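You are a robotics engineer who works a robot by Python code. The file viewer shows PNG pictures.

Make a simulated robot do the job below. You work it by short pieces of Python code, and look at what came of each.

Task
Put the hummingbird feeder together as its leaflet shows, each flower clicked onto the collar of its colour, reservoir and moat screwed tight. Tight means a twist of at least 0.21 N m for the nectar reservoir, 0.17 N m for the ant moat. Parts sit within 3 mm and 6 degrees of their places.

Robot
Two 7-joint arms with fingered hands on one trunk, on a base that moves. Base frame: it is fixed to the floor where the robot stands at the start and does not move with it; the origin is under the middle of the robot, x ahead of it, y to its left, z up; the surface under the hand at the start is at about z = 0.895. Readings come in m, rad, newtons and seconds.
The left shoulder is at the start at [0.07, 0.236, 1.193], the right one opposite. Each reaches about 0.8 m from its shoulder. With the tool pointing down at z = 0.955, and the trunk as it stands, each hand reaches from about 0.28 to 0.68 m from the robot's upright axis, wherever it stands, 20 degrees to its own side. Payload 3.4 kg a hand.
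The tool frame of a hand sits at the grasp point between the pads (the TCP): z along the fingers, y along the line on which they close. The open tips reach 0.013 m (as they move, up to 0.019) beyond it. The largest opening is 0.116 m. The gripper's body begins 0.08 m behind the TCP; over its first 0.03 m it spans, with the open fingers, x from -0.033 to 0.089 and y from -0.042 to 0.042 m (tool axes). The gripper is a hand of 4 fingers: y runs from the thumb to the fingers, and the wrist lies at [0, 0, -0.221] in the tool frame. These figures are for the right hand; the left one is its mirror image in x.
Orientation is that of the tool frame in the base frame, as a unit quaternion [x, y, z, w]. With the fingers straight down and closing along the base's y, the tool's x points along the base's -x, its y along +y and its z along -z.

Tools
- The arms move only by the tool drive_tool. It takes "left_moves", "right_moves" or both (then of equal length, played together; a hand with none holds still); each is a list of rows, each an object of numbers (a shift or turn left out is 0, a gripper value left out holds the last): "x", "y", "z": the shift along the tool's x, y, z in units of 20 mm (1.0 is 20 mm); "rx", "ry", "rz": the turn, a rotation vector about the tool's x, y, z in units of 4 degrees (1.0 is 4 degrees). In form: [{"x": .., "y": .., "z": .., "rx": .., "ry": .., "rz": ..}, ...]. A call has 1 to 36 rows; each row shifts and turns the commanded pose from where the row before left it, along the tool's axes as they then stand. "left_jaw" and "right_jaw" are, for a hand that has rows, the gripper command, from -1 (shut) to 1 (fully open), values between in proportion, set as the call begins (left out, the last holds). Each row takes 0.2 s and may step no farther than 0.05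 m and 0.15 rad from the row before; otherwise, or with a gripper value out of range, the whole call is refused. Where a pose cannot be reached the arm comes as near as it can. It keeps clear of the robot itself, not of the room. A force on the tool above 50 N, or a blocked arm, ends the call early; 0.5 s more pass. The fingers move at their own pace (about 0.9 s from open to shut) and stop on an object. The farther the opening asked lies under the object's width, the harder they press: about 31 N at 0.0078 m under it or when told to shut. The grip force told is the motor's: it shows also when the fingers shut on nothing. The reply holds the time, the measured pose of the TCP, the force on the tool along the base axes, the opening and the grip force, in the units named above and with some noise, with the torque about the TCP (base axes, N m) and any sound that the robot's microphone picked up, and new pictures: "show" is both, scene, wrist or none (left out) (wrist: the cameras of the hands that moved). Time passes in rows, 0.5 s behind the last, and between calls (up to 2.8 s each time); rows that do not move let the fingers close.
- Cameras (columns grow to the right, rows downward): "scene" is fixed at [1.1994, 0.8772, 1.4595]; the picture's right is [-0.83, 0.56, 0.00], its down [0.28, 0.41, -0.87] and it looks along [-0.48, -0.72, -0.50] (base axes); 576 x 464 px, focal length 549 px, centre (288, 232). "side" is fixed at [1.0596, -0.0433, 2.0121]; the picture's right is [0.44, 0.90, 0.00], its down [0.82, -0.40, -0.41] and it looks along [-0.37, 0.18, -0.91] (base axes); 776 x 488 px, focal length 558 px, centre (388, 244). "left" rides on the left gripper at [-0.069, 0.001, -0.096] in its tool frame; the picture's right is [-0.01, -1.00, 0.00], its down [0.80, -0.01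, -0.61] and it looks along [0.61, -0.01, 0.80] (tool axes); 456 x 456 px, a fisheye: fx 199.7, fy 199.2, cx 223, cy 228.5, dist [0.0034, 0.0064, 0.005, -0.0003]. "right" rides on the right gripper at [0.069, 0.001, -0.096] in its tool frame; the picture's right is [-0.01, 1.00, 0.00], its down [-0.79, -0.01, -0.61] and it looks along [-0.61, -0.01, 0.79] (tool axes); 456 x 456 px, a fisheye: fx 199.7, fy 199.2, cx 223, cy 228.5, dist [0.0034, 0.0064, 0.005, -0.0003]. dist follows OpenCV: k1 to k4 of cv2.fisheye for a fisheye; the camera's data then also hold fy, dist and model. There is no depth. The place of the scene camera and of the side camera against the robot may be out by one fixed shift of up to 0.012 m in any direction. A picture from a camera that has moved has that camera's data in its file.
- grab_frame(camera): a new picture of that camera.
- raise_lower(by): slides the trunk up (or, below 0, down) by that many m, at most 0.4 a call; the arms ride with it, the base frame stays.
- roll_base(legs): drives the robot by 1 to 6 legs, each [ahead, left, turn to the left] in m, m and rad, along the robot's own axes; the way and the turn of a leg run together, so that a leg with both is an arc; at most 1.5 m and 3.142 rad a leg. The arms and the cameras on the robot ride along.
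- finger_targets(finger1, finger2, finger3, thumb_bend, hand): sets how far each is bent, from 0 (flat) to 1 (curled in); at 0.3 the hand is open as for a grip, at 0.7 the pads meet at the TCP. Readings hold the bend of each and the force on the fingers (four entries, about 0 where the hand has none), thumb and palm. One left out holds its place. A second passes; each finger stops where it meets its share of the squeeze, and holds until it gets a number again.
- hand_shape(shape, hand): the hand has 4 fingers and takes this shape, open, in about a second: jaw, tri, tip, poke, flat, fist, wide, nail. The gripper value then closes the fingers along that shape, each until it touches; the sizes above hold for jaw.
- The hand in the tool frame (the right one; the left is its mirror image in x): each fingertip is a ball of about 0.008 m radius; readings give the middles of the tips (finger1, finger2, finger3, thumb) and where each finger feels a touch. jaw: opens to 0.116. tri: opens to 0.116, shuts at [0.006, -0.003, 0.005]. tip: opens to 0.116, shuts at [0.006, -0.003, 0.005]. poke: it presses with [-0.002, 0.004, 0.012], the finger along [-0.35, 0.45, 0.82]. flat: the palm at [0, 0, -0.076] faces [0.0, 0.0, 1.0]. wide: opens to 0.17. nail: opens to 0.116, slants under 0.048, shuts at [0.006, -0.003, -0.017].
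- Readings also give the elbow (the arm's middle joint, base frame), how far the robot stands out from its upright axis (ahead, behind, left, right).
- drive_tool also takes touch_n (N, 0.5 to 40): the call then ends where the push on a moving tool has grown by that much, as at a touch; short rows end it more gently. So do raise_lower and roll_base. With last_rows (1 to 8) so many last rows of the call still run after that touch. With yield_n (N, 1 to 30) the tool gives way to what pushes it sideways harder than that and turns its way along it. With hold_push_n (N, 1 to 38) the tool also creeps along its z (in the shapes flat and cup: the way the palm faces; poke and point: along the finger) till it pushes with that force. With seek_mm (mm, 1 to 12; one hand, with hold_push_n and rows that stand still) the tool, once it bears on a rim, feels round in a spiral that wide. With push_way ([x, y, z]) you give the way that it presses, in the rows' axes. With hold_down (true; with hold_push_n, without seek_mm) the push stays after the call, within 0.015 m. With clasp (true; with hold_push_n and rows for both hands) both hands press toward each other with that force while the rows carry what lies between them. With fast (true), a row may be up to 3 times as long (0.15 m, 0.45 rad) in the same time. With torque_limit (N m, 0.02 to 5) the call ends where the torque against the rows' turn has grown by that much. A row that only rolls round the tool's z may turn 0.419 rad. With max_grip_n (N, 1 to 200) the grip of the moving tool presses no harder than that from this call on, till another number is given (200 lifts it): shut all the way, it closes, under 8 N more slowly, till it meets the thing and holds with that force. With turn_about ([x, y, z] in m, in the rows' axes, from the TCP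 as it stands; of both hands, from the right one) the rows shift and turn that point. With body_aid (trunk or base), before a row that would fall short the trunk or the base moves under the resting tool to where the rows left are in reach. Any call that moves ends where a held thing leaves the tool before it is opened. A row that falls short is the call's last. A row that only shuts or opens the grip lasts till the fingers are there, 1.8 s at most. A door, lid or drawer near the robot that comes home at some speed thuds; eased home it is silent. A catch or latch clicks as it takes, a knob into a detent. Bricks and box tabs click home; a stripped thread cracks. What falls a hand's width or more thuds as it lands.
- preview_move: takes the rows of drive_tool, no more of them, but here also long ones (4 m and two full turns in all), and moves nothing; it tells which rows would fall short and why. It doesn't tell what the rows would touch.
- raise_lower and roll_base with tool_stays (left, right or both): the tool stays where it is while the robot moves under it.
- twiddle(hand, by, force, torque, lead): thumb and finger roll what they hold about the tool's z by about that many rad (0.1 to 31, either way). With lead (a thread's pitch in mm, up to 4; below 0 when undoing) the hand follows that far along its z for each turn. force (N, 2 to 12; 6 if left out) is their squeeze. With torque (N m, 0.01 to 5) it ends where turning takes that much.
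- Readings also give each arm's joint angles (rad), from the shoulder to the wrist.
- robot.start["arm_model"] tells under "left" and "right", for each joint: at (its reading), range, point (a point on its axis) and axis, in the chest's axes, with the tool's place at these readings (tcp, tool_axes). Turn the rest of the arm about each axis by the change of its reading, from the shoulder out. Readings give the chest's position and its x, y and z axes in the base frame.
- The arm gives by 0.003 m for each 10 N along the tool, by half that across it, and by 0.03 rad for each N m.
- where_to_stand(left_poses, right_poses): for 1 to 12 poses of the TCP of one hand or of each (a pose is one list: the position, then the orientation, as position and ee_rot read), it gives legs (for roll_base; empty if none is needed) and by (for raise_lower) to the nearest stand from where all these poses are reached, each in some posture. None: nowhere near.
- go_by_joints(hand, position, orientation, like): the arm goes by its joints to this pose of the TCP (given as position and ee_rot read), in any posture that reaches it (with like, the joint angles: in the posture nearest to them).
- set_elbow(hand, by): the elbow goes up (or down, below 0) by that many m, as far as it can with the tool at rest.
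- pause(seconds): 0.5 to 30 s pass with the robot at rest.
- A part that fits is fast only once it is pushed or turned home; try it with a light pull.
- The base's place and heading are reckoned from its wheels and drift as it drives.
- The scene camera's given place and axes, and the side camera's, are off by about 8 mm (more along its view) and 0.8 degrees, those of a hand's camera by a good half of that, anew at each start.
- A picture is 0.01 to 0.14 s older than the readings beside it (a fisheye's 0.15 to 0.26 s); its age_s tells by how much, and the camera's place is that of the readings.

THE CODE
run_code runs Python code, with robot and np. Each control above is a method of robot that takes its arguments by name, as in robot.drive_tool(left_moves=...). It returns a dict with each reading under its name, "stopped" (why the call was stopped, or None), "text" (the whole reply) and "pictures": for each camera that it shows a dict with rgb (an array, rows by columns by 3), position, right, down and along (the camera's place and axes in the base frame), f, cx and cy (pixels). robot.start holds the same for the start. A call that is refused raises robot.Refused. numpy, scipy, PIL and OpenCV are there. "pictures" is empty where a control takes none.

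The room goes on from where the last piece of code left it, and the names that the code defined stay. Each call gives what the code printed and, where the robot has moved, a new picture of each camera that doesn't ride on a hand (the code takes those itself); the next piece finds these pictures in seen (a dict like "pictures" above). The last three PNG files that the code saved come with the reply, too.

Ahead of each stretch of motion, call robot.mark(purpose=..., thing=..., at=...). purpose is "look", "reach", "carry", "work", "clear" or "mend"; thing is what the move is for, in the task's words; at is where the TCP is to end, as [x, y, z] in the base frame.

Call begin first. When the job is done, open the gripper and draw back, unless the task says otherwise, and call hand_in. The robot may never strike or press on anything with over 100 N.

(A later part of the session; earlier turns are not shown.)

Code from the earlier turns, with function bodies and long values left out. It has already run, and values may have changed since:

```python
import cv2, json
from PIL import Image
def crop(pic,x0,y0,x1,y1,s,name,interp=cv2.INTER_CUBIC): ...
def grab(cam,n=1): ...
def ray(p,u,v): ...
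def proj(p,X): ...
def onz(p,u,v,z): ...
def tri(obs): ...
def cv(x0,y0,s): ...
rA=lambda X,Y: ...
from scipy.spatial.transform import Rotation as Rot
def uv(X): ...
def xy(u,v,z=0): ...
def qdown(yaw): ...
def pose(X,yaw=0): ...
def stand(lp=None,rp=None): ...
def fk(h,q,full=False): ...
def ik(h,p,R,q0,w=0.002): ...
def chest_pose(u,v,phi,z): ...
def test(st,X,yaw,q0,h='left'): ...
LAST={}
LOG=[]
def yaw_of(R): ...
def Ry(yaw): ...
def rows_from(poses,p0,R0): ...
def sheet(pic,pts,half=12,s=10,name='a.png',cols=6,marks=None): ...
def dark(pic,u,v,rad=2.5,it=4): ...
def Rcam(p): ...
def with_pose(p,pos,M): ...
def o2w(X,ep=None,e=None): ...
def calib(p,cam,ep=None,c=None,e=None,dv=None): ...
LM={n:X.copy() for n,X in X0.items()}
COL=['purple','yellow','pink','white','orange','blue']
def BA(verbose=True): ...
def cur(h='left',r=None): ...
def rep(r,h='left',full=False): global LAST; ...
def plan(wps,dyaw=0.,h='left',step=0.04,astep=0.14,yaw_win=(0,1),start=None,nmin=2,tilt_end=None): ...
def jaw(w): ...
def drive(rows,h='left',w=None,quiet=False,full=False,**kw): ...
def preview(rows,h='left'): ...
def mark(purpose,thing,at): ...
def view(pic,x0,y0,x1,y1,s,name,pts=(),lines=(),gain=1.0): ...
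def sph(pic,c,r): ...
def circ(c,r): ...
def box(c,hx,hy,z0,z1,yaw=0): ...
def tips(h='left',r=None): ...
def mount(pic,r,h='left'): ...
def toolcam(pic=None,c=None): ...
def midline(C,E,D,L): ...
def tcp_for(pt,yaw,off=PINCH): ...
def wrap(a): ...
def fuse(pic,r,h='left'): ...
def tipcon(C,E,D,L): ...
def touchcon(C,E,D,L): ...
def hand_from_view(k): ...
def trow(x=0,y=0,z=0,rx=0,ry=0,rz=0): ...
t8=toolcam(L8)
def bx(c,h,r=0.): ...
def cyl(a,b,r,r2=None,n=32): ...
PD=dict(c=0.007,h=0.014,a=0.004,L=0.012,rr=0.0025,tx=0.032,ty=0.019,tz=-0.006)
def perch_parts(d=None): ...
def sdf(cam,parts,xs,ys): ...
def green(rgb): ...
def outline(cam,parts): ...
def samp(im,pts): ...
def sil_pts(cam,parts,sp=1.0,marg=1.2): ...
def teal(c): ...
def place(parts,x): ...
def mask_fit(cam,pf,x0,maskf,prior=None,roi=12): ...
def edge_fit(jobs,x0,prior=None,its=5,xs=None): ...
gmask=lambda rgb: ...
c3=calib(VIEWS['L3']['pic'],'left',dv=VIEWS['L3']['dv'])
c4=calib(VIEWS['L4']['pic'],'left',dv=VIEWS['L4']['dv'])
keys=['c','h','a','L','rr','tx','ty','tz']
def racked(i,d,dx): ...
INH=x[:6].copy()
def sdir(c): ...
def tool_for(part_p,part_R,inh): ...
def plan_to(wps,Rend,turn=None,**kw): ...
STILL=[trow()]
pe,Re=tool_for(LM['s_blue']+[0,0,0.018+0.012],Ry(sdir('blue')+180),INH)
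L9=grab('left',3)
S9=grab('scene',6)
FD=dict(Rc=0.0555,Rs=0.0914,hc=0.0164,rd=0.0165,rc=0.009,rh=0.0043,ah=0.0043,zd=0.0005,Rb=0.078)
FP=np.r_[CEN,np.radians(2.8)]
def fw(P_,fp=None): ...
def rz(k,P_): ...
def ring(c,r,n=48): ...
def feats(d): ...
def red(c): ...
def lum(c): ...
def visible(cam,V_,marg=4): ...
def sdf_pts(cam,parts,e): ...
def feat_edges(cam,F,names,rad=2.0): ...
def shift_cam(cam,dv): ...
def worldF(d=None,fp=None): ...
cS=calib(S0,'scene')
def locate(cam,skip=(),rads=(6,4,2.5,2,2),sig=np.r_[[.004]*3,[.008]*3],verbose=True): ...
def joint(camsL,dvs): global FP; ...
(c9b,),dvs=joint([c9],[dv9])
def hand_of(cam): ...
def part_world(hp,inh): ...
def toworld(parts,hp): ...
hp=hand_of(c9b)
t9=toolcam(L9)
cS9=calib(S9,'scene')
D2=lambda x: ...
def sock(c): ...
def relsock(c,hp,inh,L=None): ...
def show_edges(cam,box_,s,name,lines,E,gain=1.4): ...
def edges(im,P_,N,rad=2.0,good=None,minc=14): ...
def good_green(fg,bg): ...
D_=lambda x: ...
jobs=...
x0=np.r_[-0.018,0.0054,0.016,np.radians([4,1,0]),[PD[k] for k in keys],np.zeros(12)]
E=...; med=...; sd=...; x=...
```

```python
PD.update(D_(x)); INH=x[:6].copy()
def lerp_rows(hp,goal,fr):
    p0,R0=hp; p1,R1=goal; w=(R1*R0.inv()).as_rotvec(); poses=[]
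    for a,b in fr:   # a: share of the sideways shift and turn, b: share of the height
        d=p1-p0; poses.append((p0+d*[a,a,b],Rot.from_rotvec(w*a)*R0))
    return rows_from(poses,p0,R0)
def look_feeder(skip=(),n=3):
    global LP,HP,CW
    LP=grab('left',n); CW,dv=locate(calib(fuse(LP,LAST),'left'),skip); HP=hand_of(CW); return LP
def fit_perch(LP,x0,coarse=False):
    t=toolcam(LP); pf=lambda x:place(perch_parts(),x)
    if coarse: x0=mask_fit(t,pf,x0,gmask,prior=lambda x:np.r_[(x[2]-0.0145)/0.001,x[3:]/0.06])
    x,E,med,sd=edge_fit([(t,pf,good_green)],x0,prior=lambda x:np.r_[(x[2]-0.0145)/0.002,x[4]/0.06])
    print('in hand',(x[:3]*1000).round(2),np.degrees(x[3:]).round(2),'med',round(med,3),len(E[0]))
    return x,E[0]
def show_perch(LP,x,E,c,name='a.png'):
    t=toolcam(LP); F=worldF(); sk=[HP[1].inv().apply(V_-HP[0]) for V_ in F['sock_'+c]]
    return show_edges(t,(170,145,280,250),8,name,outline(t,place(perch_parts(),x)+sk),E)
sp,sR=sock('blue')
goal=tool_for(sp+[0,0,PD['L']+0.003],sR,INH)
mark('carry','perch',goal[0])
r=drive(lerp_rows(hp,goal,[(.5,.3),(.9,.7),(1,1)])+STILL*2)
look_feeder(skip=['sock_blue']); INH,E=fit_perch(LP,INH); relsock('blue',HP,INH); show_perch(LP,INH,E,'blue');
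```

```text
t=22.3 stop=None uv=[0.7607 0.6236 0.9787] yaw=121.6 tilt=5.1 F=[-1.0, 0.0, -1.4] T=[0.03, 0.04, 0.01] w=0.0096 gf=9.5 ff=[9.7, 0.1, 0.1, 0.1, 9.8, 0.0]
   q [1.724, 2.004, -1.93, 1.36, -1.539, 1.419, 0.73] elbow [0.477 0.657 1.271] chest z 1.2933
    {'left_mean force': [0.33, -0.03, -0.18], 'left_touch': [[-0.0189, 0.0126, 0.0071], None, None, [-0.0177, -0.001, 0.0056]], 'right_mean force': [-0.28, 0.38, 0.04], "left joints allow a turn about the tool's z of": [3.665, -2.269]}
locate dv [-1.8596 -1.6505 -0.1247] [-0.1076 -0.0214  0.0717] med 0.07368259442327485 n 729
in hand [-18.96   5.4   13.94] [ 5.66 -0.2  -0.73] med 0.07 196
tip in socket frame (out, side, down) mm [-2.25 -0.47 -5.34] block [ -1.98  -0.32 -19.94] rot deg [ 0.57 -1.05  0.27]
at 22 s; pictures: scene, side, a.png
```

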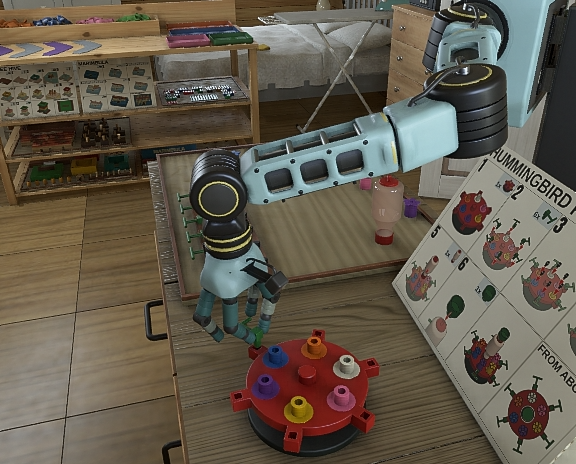

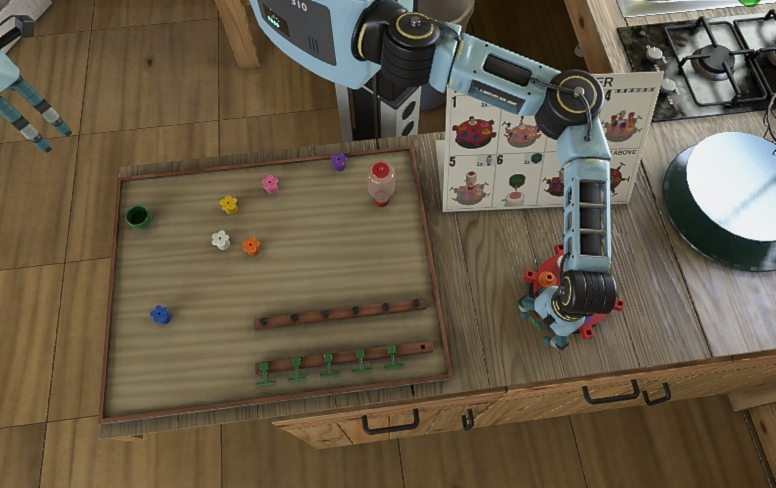

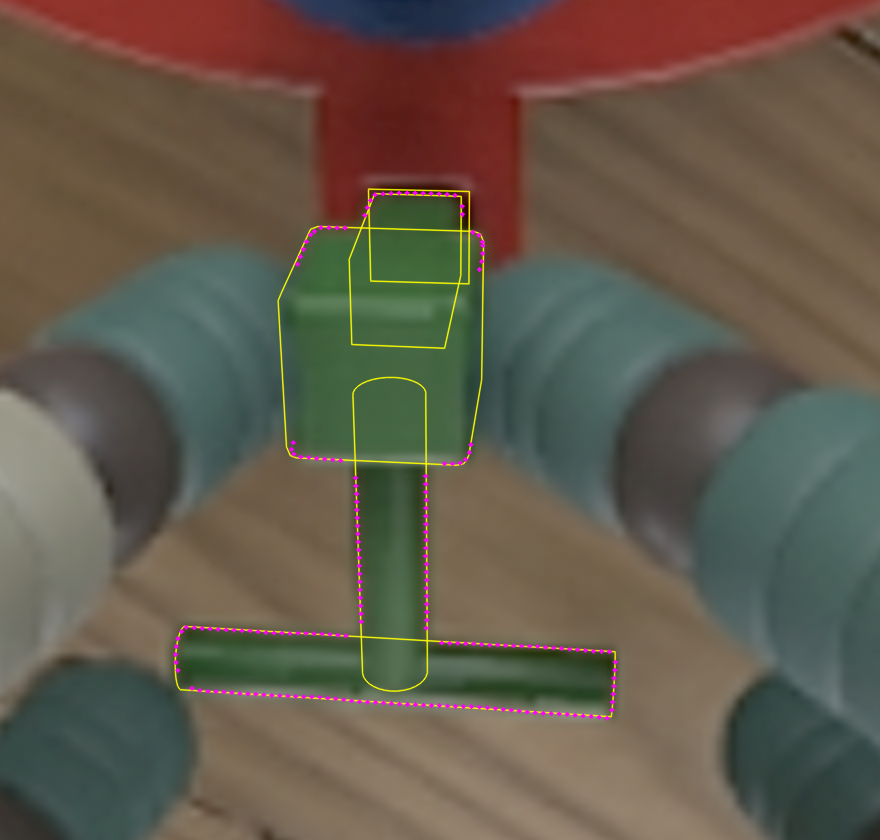

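```python
print('cmd',uv(goal[0]-hp[0])*1000,np.degrees(uv((goal[1]*hp[1].inv()).as_rotvec())))
print('vis',uv(HP[0]-hp[0])*1000,np.degrees(uv((HP[1]*hp[1].inv()).as_rotvec())))
a=cur('left',LOG[-2]);b=cur('left',LOG[-1]); print('read',uv(b[0]-a[0])*1000,np.degrees(uv((b[1]*a[1].inv()).as_rotvec())))
a=hand_of(calib(L9,'left'));b=hand_of(calib(LP,'left')); print('picpose',uv(b[0]-a[0])*1000,np.degrees(uv((b[1]*a[1].inv()).as_rotvec())))
print(uv(pe),uv(a[0]),uv(hp[0]),uv(b[0]),uv(HP[0]))
SP=grab('scene',6); cSP=calib(SP,'scene'); print(SP['age_s'],LP['age_s'])
tP=toolcam(LP)
jobs=[(tP,lambda x:place(perch_parts(),x),good_green),(cSP,lambda x:toworld(place(perch_parts(),x),(HP[0]+x[6:9],HP[1])),good_green)]
x,E,med,sd=edge_fit(jobs,np.r_[INH,0,0,0],prior=lambda x:x[6:9]/0.001,xs=np.r_[[1e-3]*3,[.03]*3,[1e-3]*3]); print(x[:3]*1000,np.degrees(x[3:6]),uv(x[6:])*1000,med)
relsock('blue',HP,x); relsock('blue',(HP[0]+x[6:9],HP[1]),x)
show_edges(cSP,(225,305,285,370),16,'b.png',outline(cSP,jobs[1][1](x)+worldF()['sock_blue']),E[1]);
```

```text
cmd [  0.9322   2.4872 -14.7774] [-2.1313  0.1369 -1.03  ]
vis [  0.1812   3.8443 -13.09  ] [-1.6806  0.0497 -1.3023]
read [  1.2815   1.7429 -13.3   ] [-1.7887  0.2171 -1.2366]
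picpose [  0.4696   3.5684 -14.1835] [-1.698   0.2985 -1.1822]
[0.7591 0.6221 0.992 ] [0.7605 0.6208 0.9929] [0.7589 0.6183 0.9918] [0.761  0.6243 0.9787] [0.7591 0.6221 0.9787]
0.115 0.203
[-18.919    5.3977  14.0413] [ 5.5243 -0.0832 -0.6742] [ 0.4498  0.271  -0.3546] 0.07204324111003757
tip in socket frame (out, side, down) mm [-2.17 -0.43 -5.24] block [ -1.94  -0.32 -19.83] rot deg [ 0.43 -0.93  0.32]
tip in socket frame (out, side, down) mm [-2.16 -0.95 -4.88] block [ -1.92  -0.84 -19.48] rot deg [ 0.43 -0.93  0.32]
at 22 s; pictures: b.png
```

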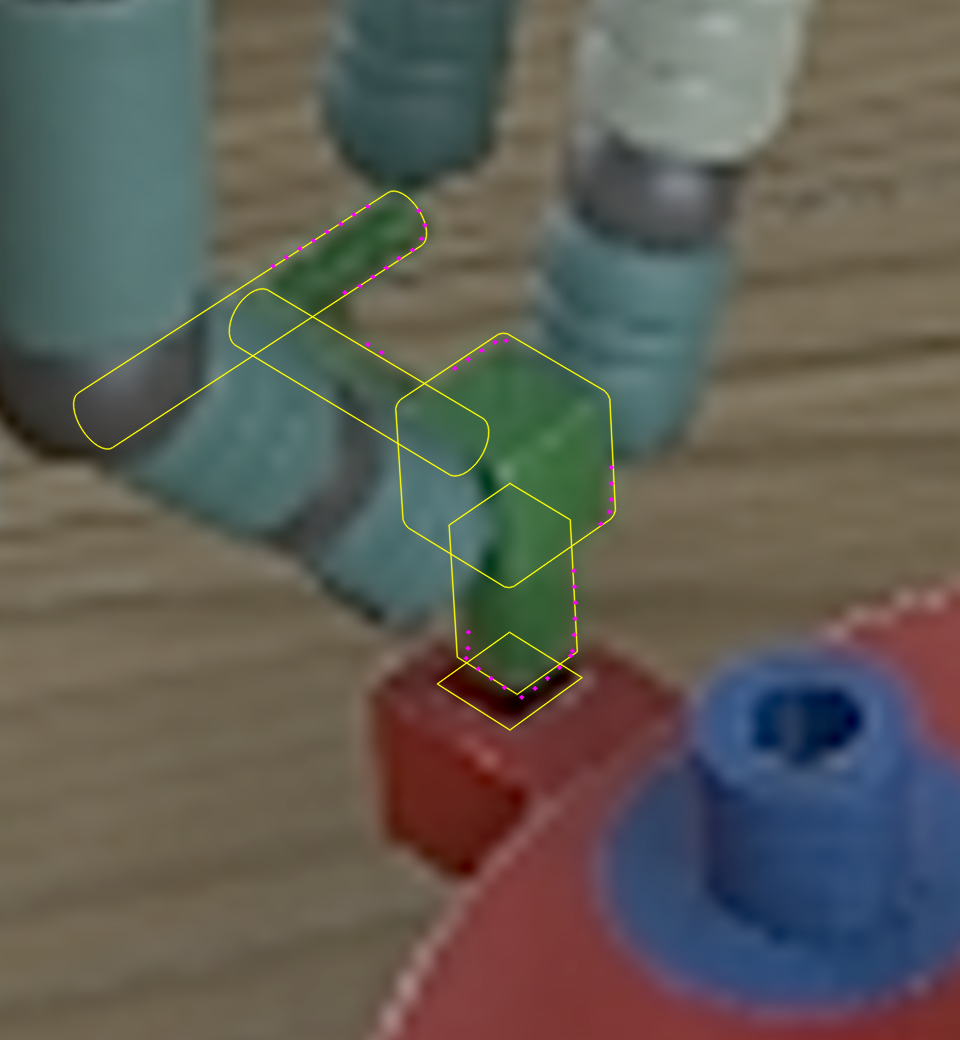

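```python
INH=x[:6].copy(); hp2=(HP[0]+0.4*x[6:9],HP[1])
def down_rows(hp,goal,depths):
    """first row takes the sideways shift and turn; depths = heights above the goal, mm"""
    return rows_from([(goal[0]+[0,0,d/1000],goal[1]) for d in depths],*hp)
goal=tool_for(sp,sR,INH); Lm=PD['L']*1000
mark('work','perch',goal[0])
r=drive(down_rows(hp2,goal,[Lm+3.5,Lm+2,Lm+.7,Lm-.7,Lm-2,Lm-4,8,5.5,3.5,2,1,0])+STILL,touch_n=3,full=False)
look_feeder(skip=['sock_blue']); INH2,E=fit_perch(LP,INH); relsock('blue',HP,INH2); show_perch(LP,INH2,E,'blue');
SP=grab('scene',4); view(calib(SP,'scene'),215,305,295,380,12,'b.png',gain=1.3);
```

```text
t=25.2 stop=stopped in row 12 (left hand): the force on the tool changed by as much as was asked; the commanded pose now lies on the row's line, as far along as the tool got uv=[0.7607 0.6212 0.9617] yaw=122.2 tilt=5.6 F=[-0.1, 0.3, 1.2] T=[0.02, -0.03, -0.03] w=0.0096 gf=10.5 ff=[9.8, 0.1, 0.0, 0.0, 10.4, 0.0]
   q [1.78, 1.993, -2.018, 1.332, -1.529, 1.374, 0.721] elbow [0.483 0.659 1.266] chest z 1.2944
    {'left_touch': [[-0.0188, 0.0139, 0.0059], None, None, [-0.0177, 0.0002, 0.0057]], "left joints allow a turn about the tool's z of": [3.665, -2.269], 'stopped in row 12 (left hand)': "the force on the tool changed by as much as was asked; the commanded pose now lies on the row's line, as far along as the tool got"}
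locate dv [-1.965  -0.9621 -0.5394] [-0.1528 -0.0842 -0.0425] med 0.08876574736212461 n 836
in hand [-18.4    5.61  14.81] [ 5.91  0.79 -0.72] med 0.069 181
tip in socket frame (out, side, down) mm [ 0.82  0.63 13.47] block [ 0.59  0.72 -1.13] rot deg [ 0.33  0.91 -0.22]
at 25 s; pictures: scene, side, a.png, b.png
```

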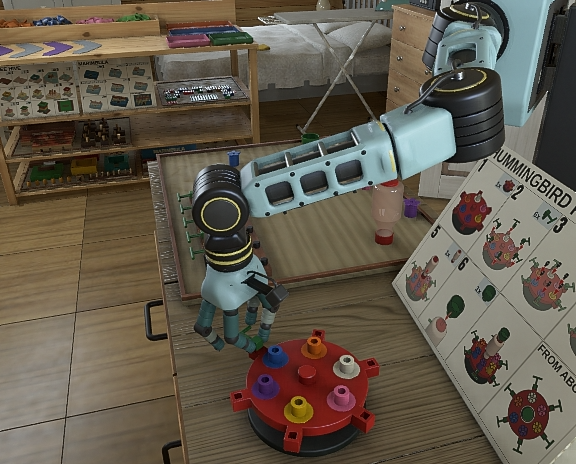

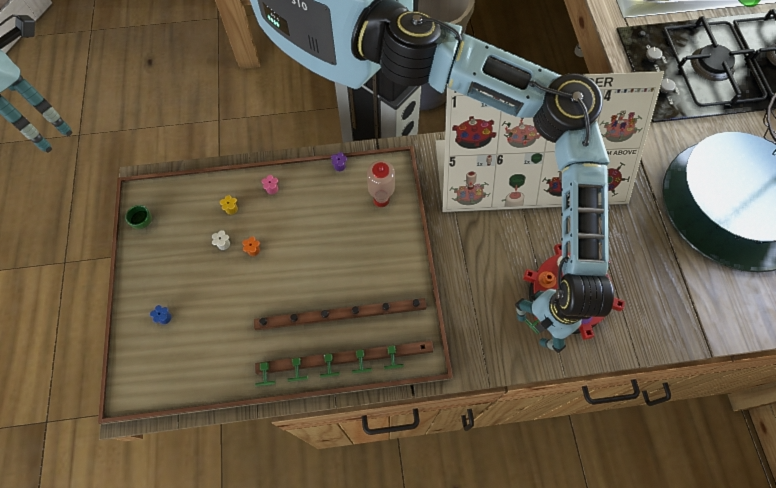

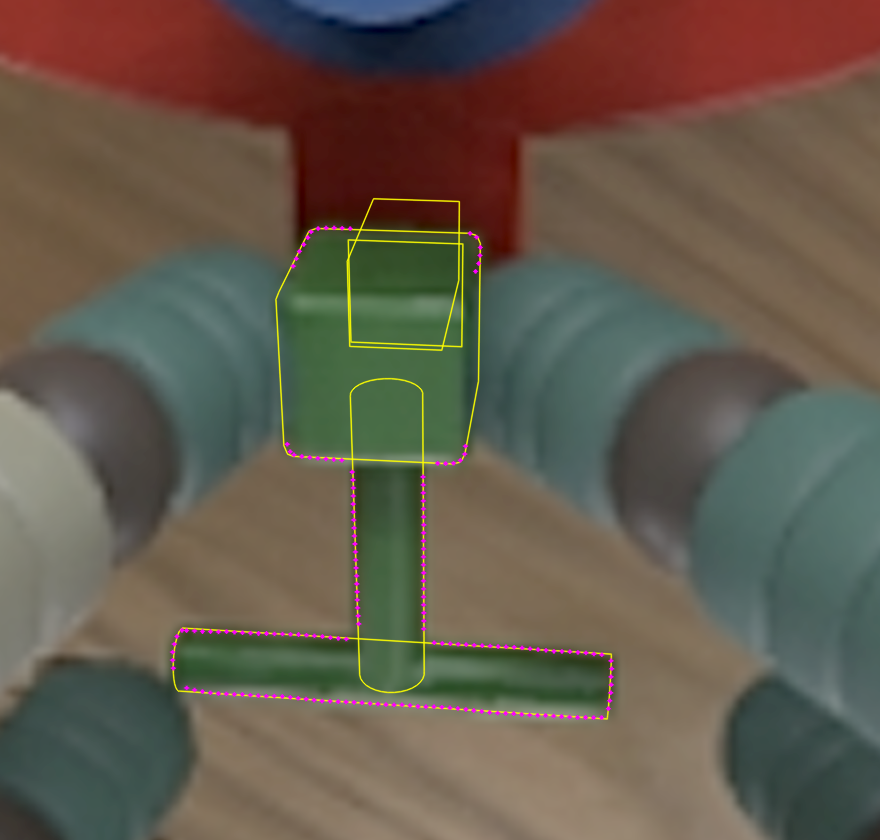

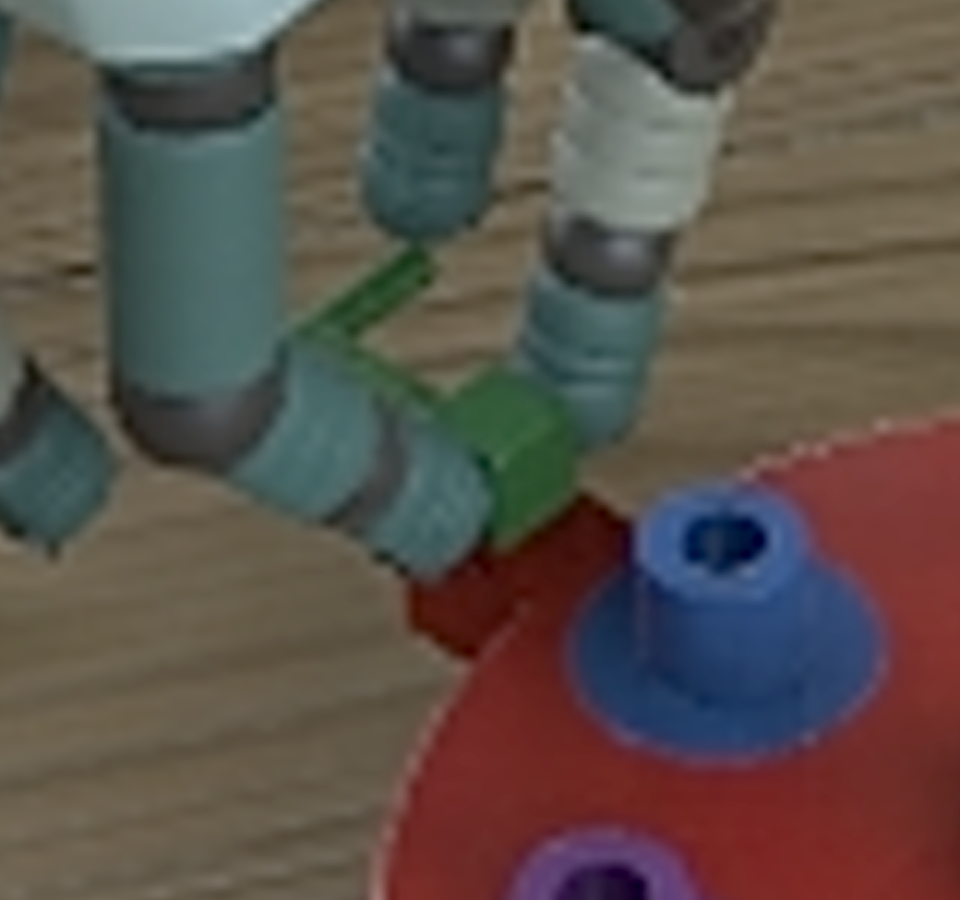

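```python
def downway(h='left'): return [float(a) for a in cur(h)[1].inv().apply([0,0,-1])]
r=drive(STILL*5,hold_push_n=10,push_way=downway(),full=True)
look_feeder(skip=['sock_blue']); INH2,E=fit_perch(LP,INH); relsock('blue',HP,INH2); show_perch(LP,INH2,E,'blue');
```

```text
t=26.4 stop=None uv=[0.7592 0.6223 0.9605] yaw=122.1 tilt=5.6 F=[1.7, 2.2, 9.5] T=[0.07, 0.09, -0.05] w=0.0098 gf=12.1 ff=[10.2, 0.6, 0.0, 0.1, 13.1, 0.0]
   q [1.78, 1.984, -2.026, 1.319, -1.522, 1.368, 0.716] elbow [0.484 0.653 1.267] chest z 1.2946
    {'left_mean force': [1.24, 2.01, 6.8], 'left_touch': [[-0.0198, 0.014, 0.0062], [0.0162, 0.0251, 0.007], None, [-0.0179, -0.0001, 0.0055]], 'right_mean force': [-0.21, 0.16, -0.19], "left joints allow a turn about the tool's z of": [3.665, -2.269]}
time: 26.4
left_position: [0.9219, 0.3266, 0.9605]
left_ee_rot: [0.777, -0.628, -0.031, 0.038]
left_contact_force: [1.7, 2.2, 9.5]
left_mean force: [1.24, 2.01, 6.8]
left_wrist_torque: [0.07, 0.09, -0.05]
left_grip_width: 0.0098
left_gripper_force: 12.1
left_shape: fingers
left_bend: [0.62, 0.54, 0.55, 0.7]
left_finger forces: [10.2, 0.6, 0.0, 0.1, 13.1, 0.0]
left_fingertips: [[-0.0197, 0.0195, 0.0072], [0.0187, 0.031, 0.0049], [0.0189, -0.0303, 0.005], [-0.0176, -0.0057, 0.0053]]
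left_touch: [[-0.0198, 0.014, 0.0062], [0.0162, 0.0251, 0.007], -, [-0.0179, -0.0001, 0.0055]]
left_joint angles: [1.78, 1.984, -2.026, 1.319, -1.522, 1.368, 0.716]
left_elbow: [0.6736, 0.4499, 1.2669]
right_position: [0.3373, -0.3168, 1.3226]
right_ee_rot: [0.549, 0.836, 0.0, -0.002]
right_contact_force: [0.2, -0.9, 0.0]
right_mean force: [-0.21, 0.16, -0.19]
right_wrist_torque: [0.01, 0.02, -0.01]
right_grip_width: 0.1158
right_gripper_force: 0.2
right_shape: jaw
right_bend: [0.3, 0.3, 0.3, 0.3]
right_finger forces: [0.1, 0.1, 0.1, 0.0, 0.1, 0.0]
right_fingertips: [[0.0195, 0.0664, 0.0054], [-0.0193, 0.0656, 0.0042], [-0.0186, -0.0658, 0.005], [0.0196, -0.0652, 0.0051]]
right_joint angles: [2.014, 0.164, -1.484, 0.712, -1.389, 2.002, 2.178]
right_elbow: [0.1153, -0.1482, 1.4141]
left joints allow a turn about the tool's z of: [3.665, -2.269]
trunk travel left (down, up): [-0.802, 0.138]
robot x, y, heading: [0.2263, 0.2413, -1.159]
stands out: [0.609, 0.263, 0.749, 0.318]
chest position: [0.2254, 0.2424, 1.2946]
chest axes: [[0.3967, -0.9179, -0.0011], [0.9179, 0.3967, -0.0009], [0.0012, -0.0007, 1.0]]
locate dv [-1.1218 -2.0222 -0.2092] [-0.0937 -0.0514  0.0314] med 0.09441264389807104 n 838
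in hand [-18.3    5.61  14.04] [ 6.33  2.22 -0.81] med 0.068 181
tip in socket frame (out, side, down) mm [ 1.26  0.55 13.79] block [ 0.69  0.73 -0.8 ] rot deg [ 0.71  2.25 -0.34]
at 26 s; pictures: scene, side, a.png
```

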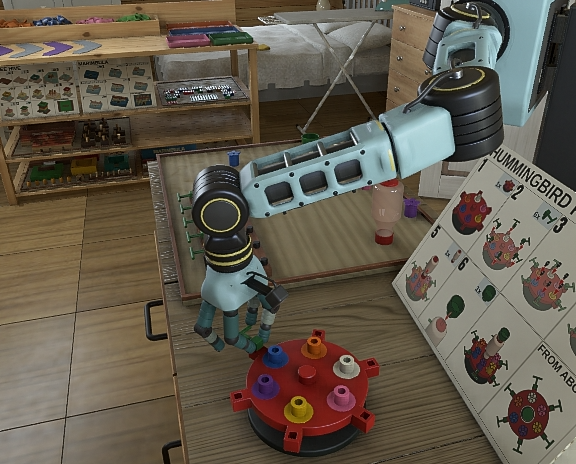

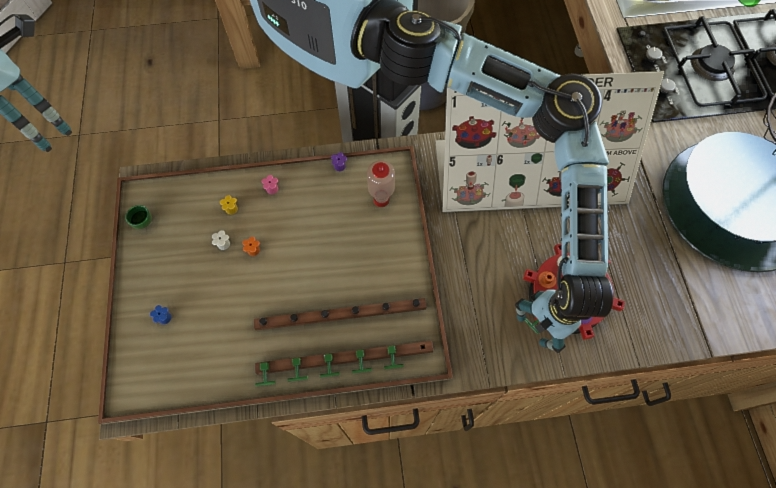

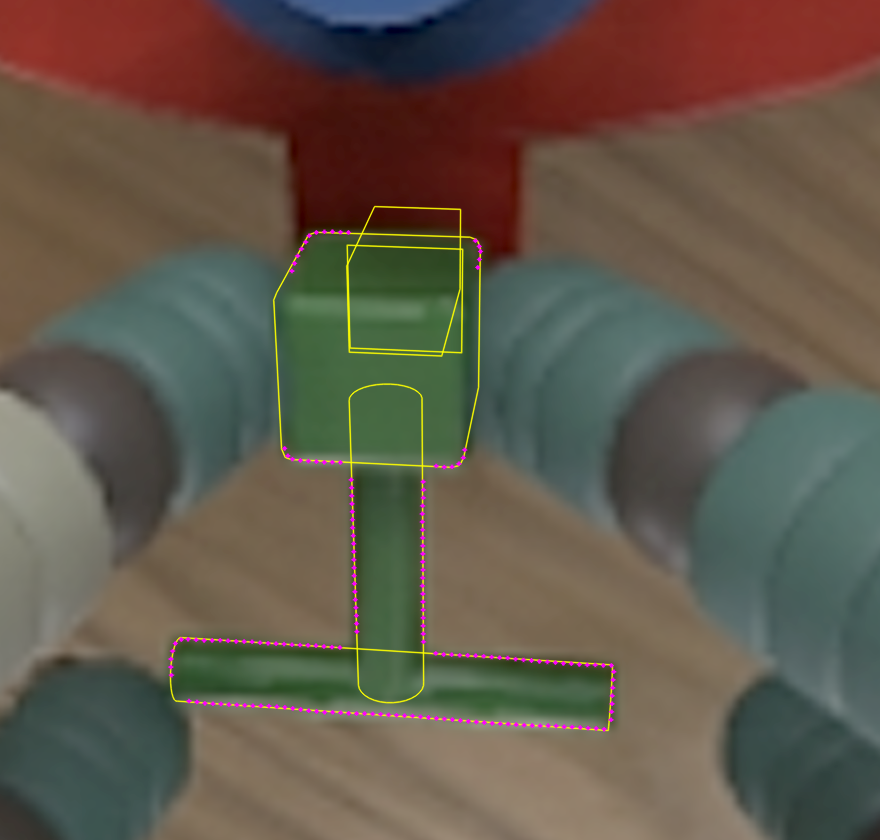

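```python
def wrow(d,h='left'):
    t=cur(h)[1].inv().apply(np.asarray(d,float)); return trow(*t)
r=drive([wrow([0,0,2.5]),wrow([0,0,2])]+STILL*3)
look_feeder(skip=['sock_blue']); INH2,E=fit_perch(LP,INH); relsock('blue',HP,INH2); print(uv(HP[0]))
```

```text
t=27.5 stop=None uv=[0.762  0.6231 0.9622] yaw=122.3 tilt=5.6 F=[0.5, 1.9, 1.4] T=[0.05, 0.03, 0.0] w=0.0097 gf=10.5 ff=[9.9, 0.0, 0.1, 0.1, 10.4, 0.0]
   q [1.775, 1.991, -2.016, 1.328, -1.524, 1.372, 0.719] elbow [0.48  0.656 1.262] chest z 1.2955
    {'left_mean force': [-0.6, 1.36, 1.63], 'left_touch': [[-0.0186, 0.0142, 0.0057], None, None, [-0.0177, -0.0003, 0.0064]], 'right_mean force': [0.04, 0.17, -0.01], "left joints allow a turn about the tool's z of": [3.665, -2.269]}
locate dv [-1.741  -2.9533 -0.5724] [-0.0958 -0.0655 -0.0142] med 0.09528520224870363 n 831
in hand [-18.58   5.81  14.74] [ 5.7   0.26 -0.63] med 0.055 182
tip in socket frame (out, side, down) mm [ 0.72  0.7  13.53] block [ 0.62  0.72 -1.07] rot deg [ 0.1   0.36 -0.12]
[0.7599 0.6204 0.9608]
at 28 s; pictures: scene, side
```

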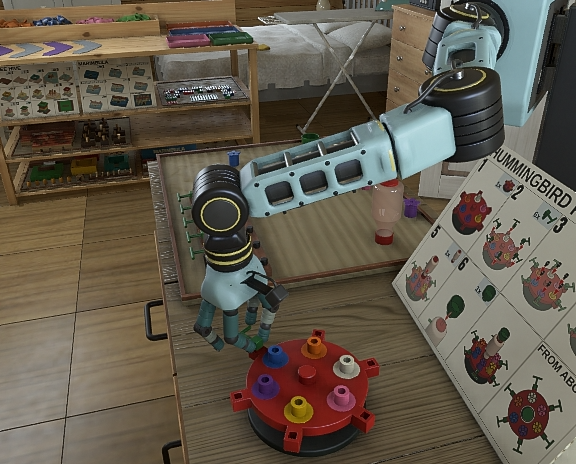

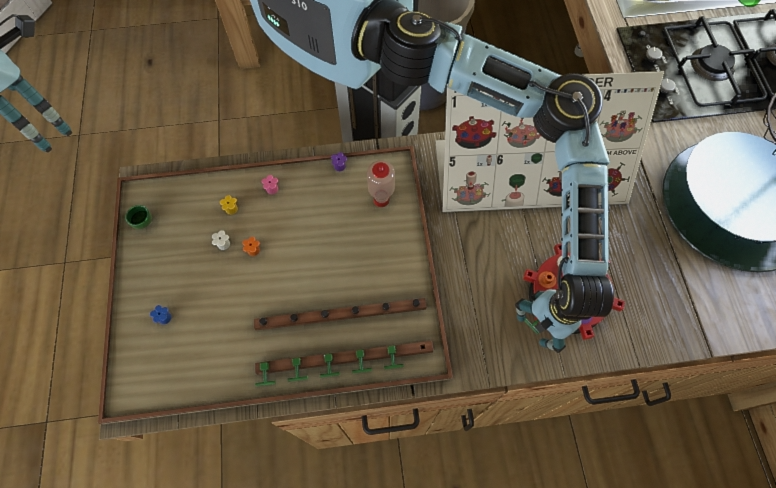

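```python
r=drive([wrow([0,0,1.5]),wrow([0,0,1.3])]+STILL*3)
look_feeder(skip=['sock_blue']); INH2,E=fit_perch(LP,INH); relsock('blue',HP,INH2); print(uv(HP[0]))
```

```text
t=28.6 stop=None uv=[0.7613 0.6228 0.9634] yaw=122.3 tilt=5.5 F=[-0.2, 1.8, -0.1] T=[0.04, -0.04, -0.04] w=0.0097 gf=10.1 ff=[9.8, 0.0, 0.1, 0.1, 9.9, 0.1]
   q [1.773, 1.993, -2.007, 1.333, -1.525, 1.377, 0.721] elbow [0.485 0.655 1.267] chest z 1.2955
    {'left_mean force': [0.0, 1.2, -0.5], 'left_touch': [[-0.0194, 0.0144, 0.0068], None, None, [-0.0187, 0.0003, 0.0058]], 'right_mean force': [-0.36, 0.23, 0.1], "left joints allow a turn about the tool's z of": [3.665, -2.269]}
locate dv [-1.8977 -2.2719 -0.8038] [-0.1151 -0.0762 -0.063 ] med 0.09085307796549104 n 835
in hand [-18.8    5.73  15.28] [ 5.79 -2.64 -0.66] med 0.062 177
tip in socket frame (out, side, down) mm [ 0.38  0.68 12.1 ] block [ 1.    0.74 -2.49] rot deg [ 0.26 -2.46  0.  ]
[0.7602 0.6198 0.9628]
at 29 s; pictures: scene, side
```

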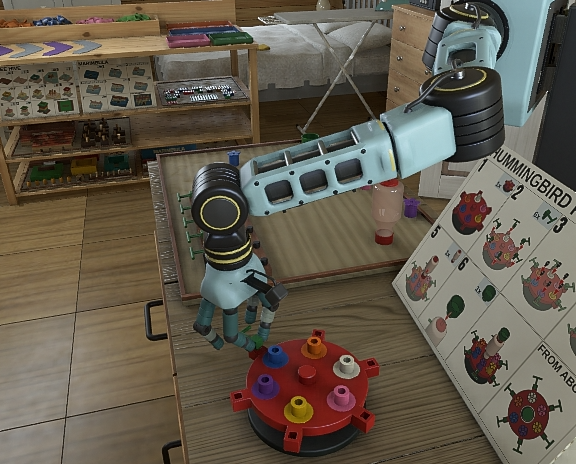

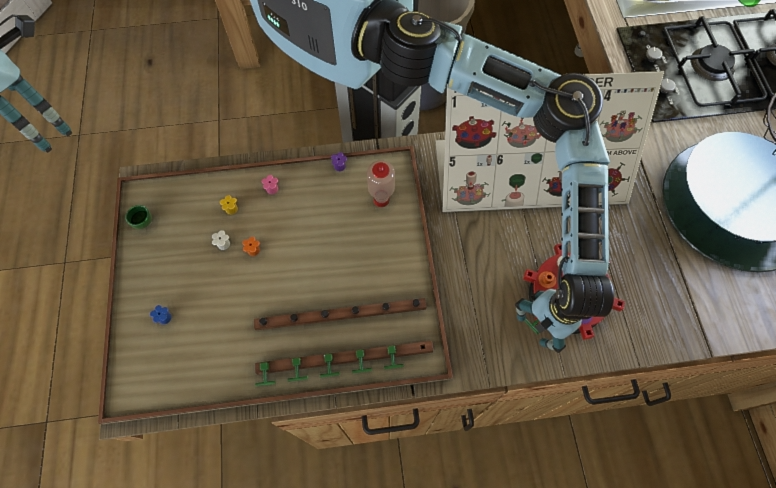

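```python
r=drive([wrow([0,0,-2]),wrow([0,0,-2.5]),wrow([0,0,-2.5])]+STILL*6,hold_push_n=19,push_way=downway())
print(r['left_fingertips'])
look_feeder(skip=['sock_blue']); INH2,E=fit_perch(LP,INH); relsock('blue',HP,INH2); print(uv(HP[0]))
show_perch(LP,INH2,E,'blue');
SP=grab('scene',6); view(calib(SP,'scene'),215,305,295,380,12,'b.png',gain=1.3,lines=outline(cS,worldF()['sock_blue']+worldF()['hole_blue']));
```

```text
t=30.6 stop=None uv=[0.7626 0.622  0.9563] yaw=121.8 tilt=5.3 F=[3.9, 4.3, 18.4] T=[0.35, 0.1, -0.11] w=0.0083 gf=16.9 ff=[10.1, 0.7, 0.1, 0.0, 22.7, 0.1]
   q [1.768, 1.97, -2.039, 1.307, -1.51, 1.346, 0.709] elbow [0.488 0.653 1.267] chest z 1.2941
    {'left_mean force': [4.44, 4.07, 19.38], 'left_touch': [[-0.0187, 0.0142, 0.0058], [0.016, 0.027, 0.0045], None, [-0.0188, -0.0014, 0.0084]], 'right_mean force': [-0.14, -0.14, -0.15], "left joints allow a turn about the tool's z of": [3.665, -2.269]}
[[-0.0197, 0.0195, 0.0072], [0.0193, 0.0322, 0.0036], [0.0189, -0.0303, 0.005], [-0.0186, -0.003, 0.004]]
locate dv [-1.6375 -1.8575 -0.7407] [-0.0972 -0.0677  0.0443] med 0.09242840613167996 n 847
in hand [-19.21   6.39  10.83] [ 5.04  2.27 -1.14] med 0.045 176
tip in socket frame (out, side, down) mm [ 1.22  0.   13.89] block [ 0.67 -0.05 -0.7 ] rot deg [-0.22  2.14 -0.35]
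[0.761  0.6201 0.9565]
at 31 s; pictures: scene, side, a.png, b.png
```

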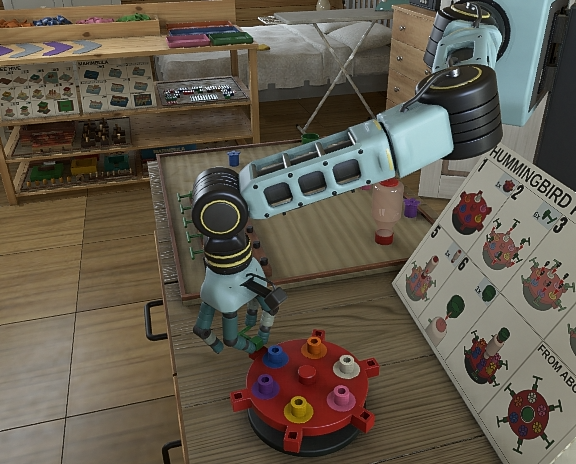

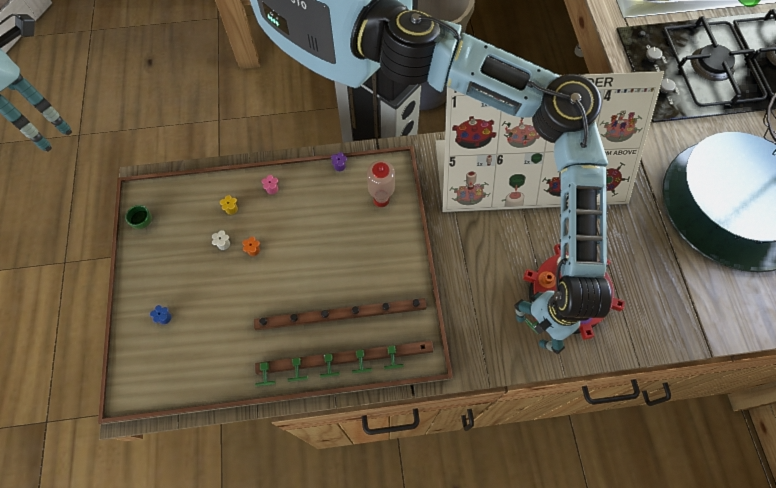

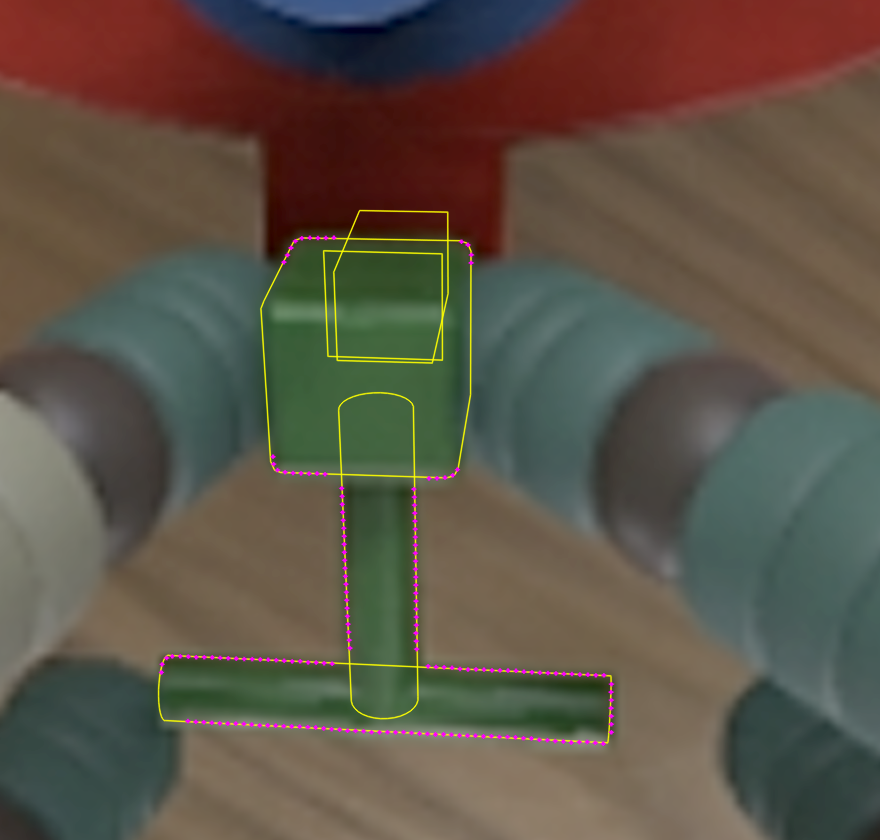

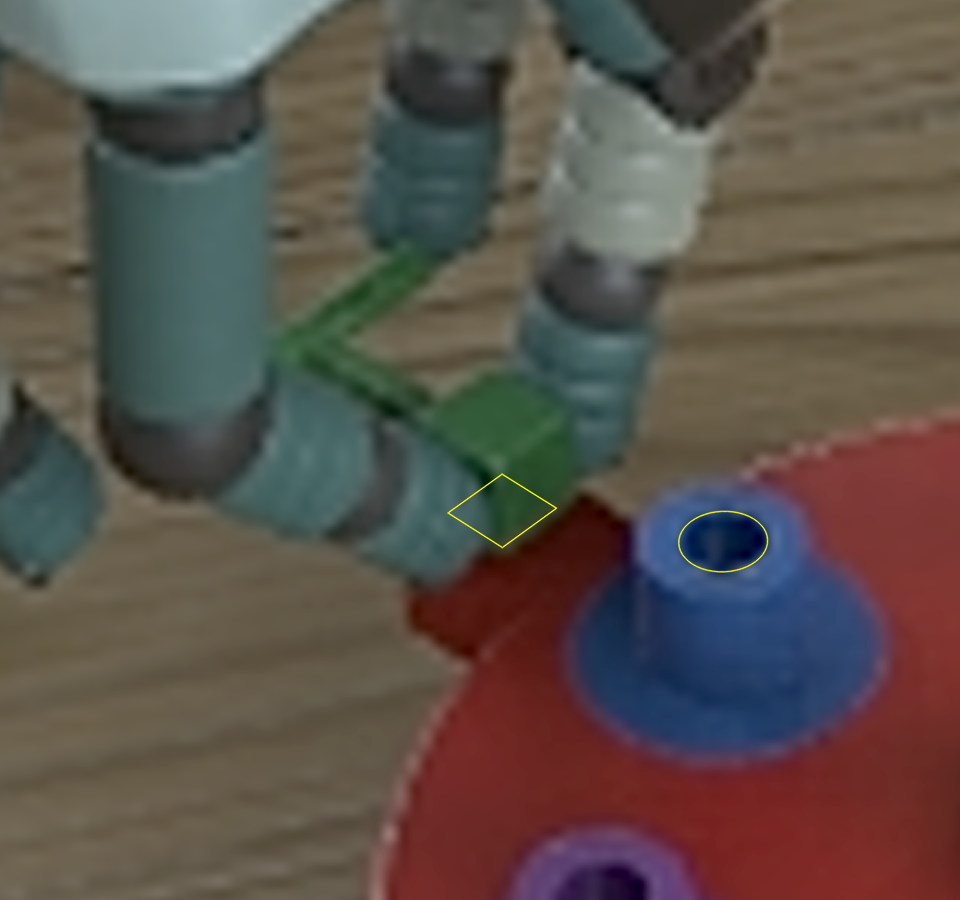

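```python
r=drive([wrow([0,0,4]),wrow([0,0,4]),wrow([0,0,2.5]),wrow([0,0,2])]+STILL*3)
look_feeder(skip=['sock_blue']); INH2,E=fit_perch(LP,INH2); relsock('blue',HP,INH2); print(uv(HP[0]))
```

```text
t=32.1 stop=None uv=[0.7621 0.621  0.9625] yaw=122.0 tilt=5.5 F=[-1.5, 1.5, 0.4] T=[0.01, 0.0, 0.0] w=0.0084 gf=9.4 ff=[9.0, 0.3, 0.1, 0.0, 8.9, 0.0]
   q [1.756, 1.99, -2.004, 1.332, -1.513, 1.363, 0.716] elbow [0.483 0.659 1.27 ] chest z 1.2957
    {'left_mean force': [-0.49, 1.11, -0.2], 'left_touch': [[-0.0185, 0.0147, 0.0065], None, None, [-0.019, 0.0006, 0.0043]], 'right_mean force': [-0.13, -0.29, -0.27], "left joints allow a turn about the tool's z of": [3.665, -2.269]}
locate dv [-1.5828 -1.3782 -0.9147] [-0.0449 -0.0566 -0.0182] med 0.08605672969763134 n 842
in hand [-19.41   6.17  11.84] [ 4.67 -0.72 -0.96] med 0.064 180
tip in socket frame (out, side, down) mm [0.83 0.49 9.49] block [ 0.92  0.29 -5.11] rot deg [-0.79 -0.35 -0.21]
[0.7608 0.6196 0.9621]
at 32 s; pictures: scene, side
```

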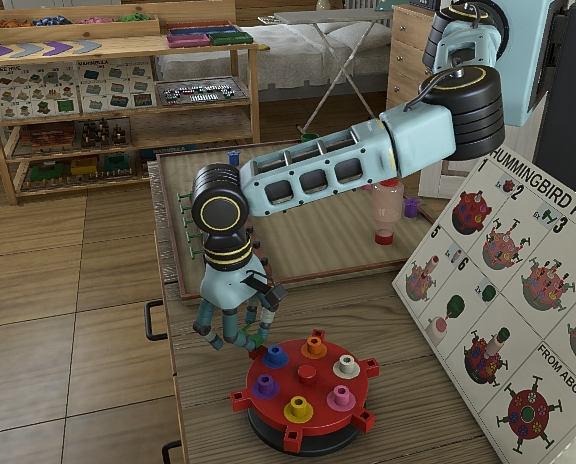

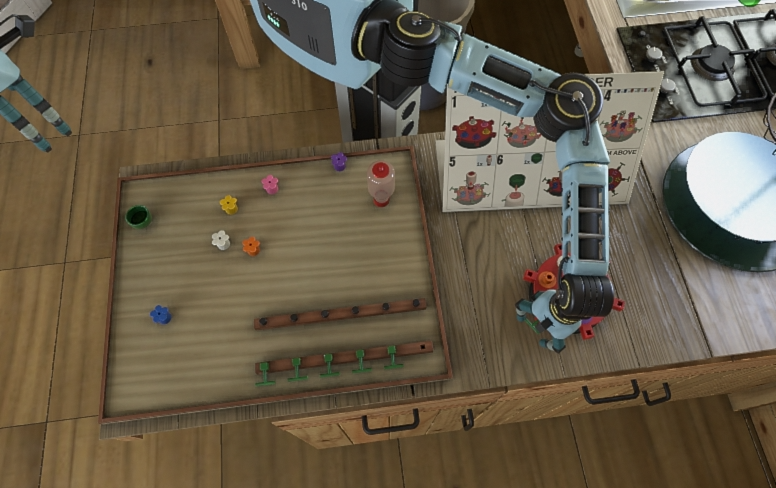

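```python
def best_pose():
    """hand pose from the reading and the hand camera's stated place"""
    pic=robot.grab_frame(camera='left')['pictures']['left']
    return hand_of(calib(fuse(pic,LAST),'left'))
def join(rows,start):
    p,R=start
    for w in rows:
        p=p+R.apply([w['x']*.02,w['y']*.02,w['z']*.02]); R=R*Rot.from_rotvec(np.radians([w['rx']*4,w['ry']*4,w['rz']*4]))
    return p,R
def arch(start,goal,zs,up=0.025,down=0.03,turn=None,step=0.04,via=None,slow=(9,4)):
    """straight up, over at height zs, straight down"""
    p0,R0=start; p1,R1=goal
    ups=[a for a in (0.004,0.012,0.025,0.04,0.06) if a<up-1e-6]+[up]
    a=rows_from([(p0+[0,0,d],R0) for d in ups],p0,R0)
    s=(p0+[0,0,up],R0); e=p1+[0,0,down]
    d=e-s[0]; m1=s[0]+0.15*d; m1[2]=max(zs-0.006,s[0][2]+0.004); m2=s[0]+0.85*d; m2[2]=max(zs-0.006,e[2]+0.004); mid=s[0]+.5*d; mid[2]=max(zs,m1[2],m2[2])
    b=plan_to([m1,mid if via is None else via,m2,e],R1,turn=turn,start=s,step=step)
    ds=[a_/1000 for a_ in (45,30,18,)+tuple(slow) if a_/1000<down-0.004]+[0.0]
    c=rows_from([(p1+[0,0,d],R1) for d in ds],e,R1)
    return a+b+c
sp,sR=sock('blue'); inward=-(sp-FP[:3])/np.linalg.norm(sp-FP[:3])
mark('carry','perch',HP[0]-[0,0,0.005])
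r=drive([wrow(inward*0.6+[0,0,-3]),wrow([0,0,-2.2])])
GZ=0.0035   # ball centres this far under the block's top
def perch_grasp(i): return tcp_for(LM['perch%d'%i]+[0,0,-GZ],180),Ry(180)
st=best_pose(); g=perch_grasp(4)
rows=STILL*2+arch(st,g,1.0,up=0.025,down=0.03)+STILL; print(len(rows))
mark('reach','perch',g[0])
r=drive(rows,w=0.046)
def look_rack(i,name='a.png'):
    global LP
    LP=grab('left',3); t=toolcam(LP); hp=hand_of(calib(fuse(LP,LAST),'left'))
    x0=np.r_[hp[1].inv().apply(LM['perch%d'%i]-[0,0,0.0140]-hp[0]),(hp[1].inv()*Ry(180)).as_rotvec()]
    pf=lambda x:place([V_ for k,V_ in enumerate(perch_parts()) if k!=1],x)
    pr=lambda x:np.r_[(x[2]-x0[2])/0.001,(x[3:5]-x0[3:5])/0.01]
    x=mask_fit(t,pf,x0,gmask,prior=pr,roi=6); x,E,med,sd=edge_fit([(t,pf,good_green)],x,prior=pr)
    print('expected',(x0[:3]*1000).round(1),'seen',(x[:3]*1000).round(2),np.degrees(x[3:]).round(1),round(med,3))
    if name: show_edges(t,(150,135,300,260),7,name,outline(t,pf(x)),E[0])
    return x
xr=look_rack(4)
SP=grab('scene',6); view(calib(SP,'scene'),215,305,295,380,12,'b.png',gain=1.3,lines=outline(cS,toworld(perch_parts(),sock('blue'))));
```

```text
t=32.8 stop=None uv=[0.7618 0.622  0.9592] yaw=122.0 tilt=5.5 F=[0.8, 0.1, 3.1] T=[0.03, -0.02, 0.03] w=0.0084 gf=10.7 ff=[8.9, 0.5, 0.0, 0.0, 11.7, 0.2]
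   q [1.756, 1.986, -2.018, 1.325, -1.508, 1.349, 0.71] elbow [0.485 0.656 1.268] chest z 1.2957
    {'left_touch': [[-0.0189, 0.0143, 0.0059], [0.015, 0.0255, 0.0058], None, [-0.018, 0.0008, 0.0062]], "left joints allow a turn about the tool's z of": [3.665, -2.269]}
20
t=37.1 stop=None uv=[0.786  0.3318 0.9398] yaw=179.8 tilt=0.3 F=[0.4, 0.7, -0.7] T=[-0.01, 0.01, 0.01] w=0.0458 gf=0.1 ff=[0.0, 0.0, 0.0, 0.0, 0.0, 0.1]
   q [1.527, 1.384, -1.939, 1.51, -1.55, 1.157, 2.506] elbow [0.594 0.54  1.284] chest z 1.2981
    {"left joints allow a turn about the tool's z of": [5.411, -0.349]}
expected [-17.2   0.9  15.3] seen [-19.     0.35  13.72] [-0.  -1.  -0.1] 0.067
at 37 s; pictures: scene, side, a.png, b.png
```

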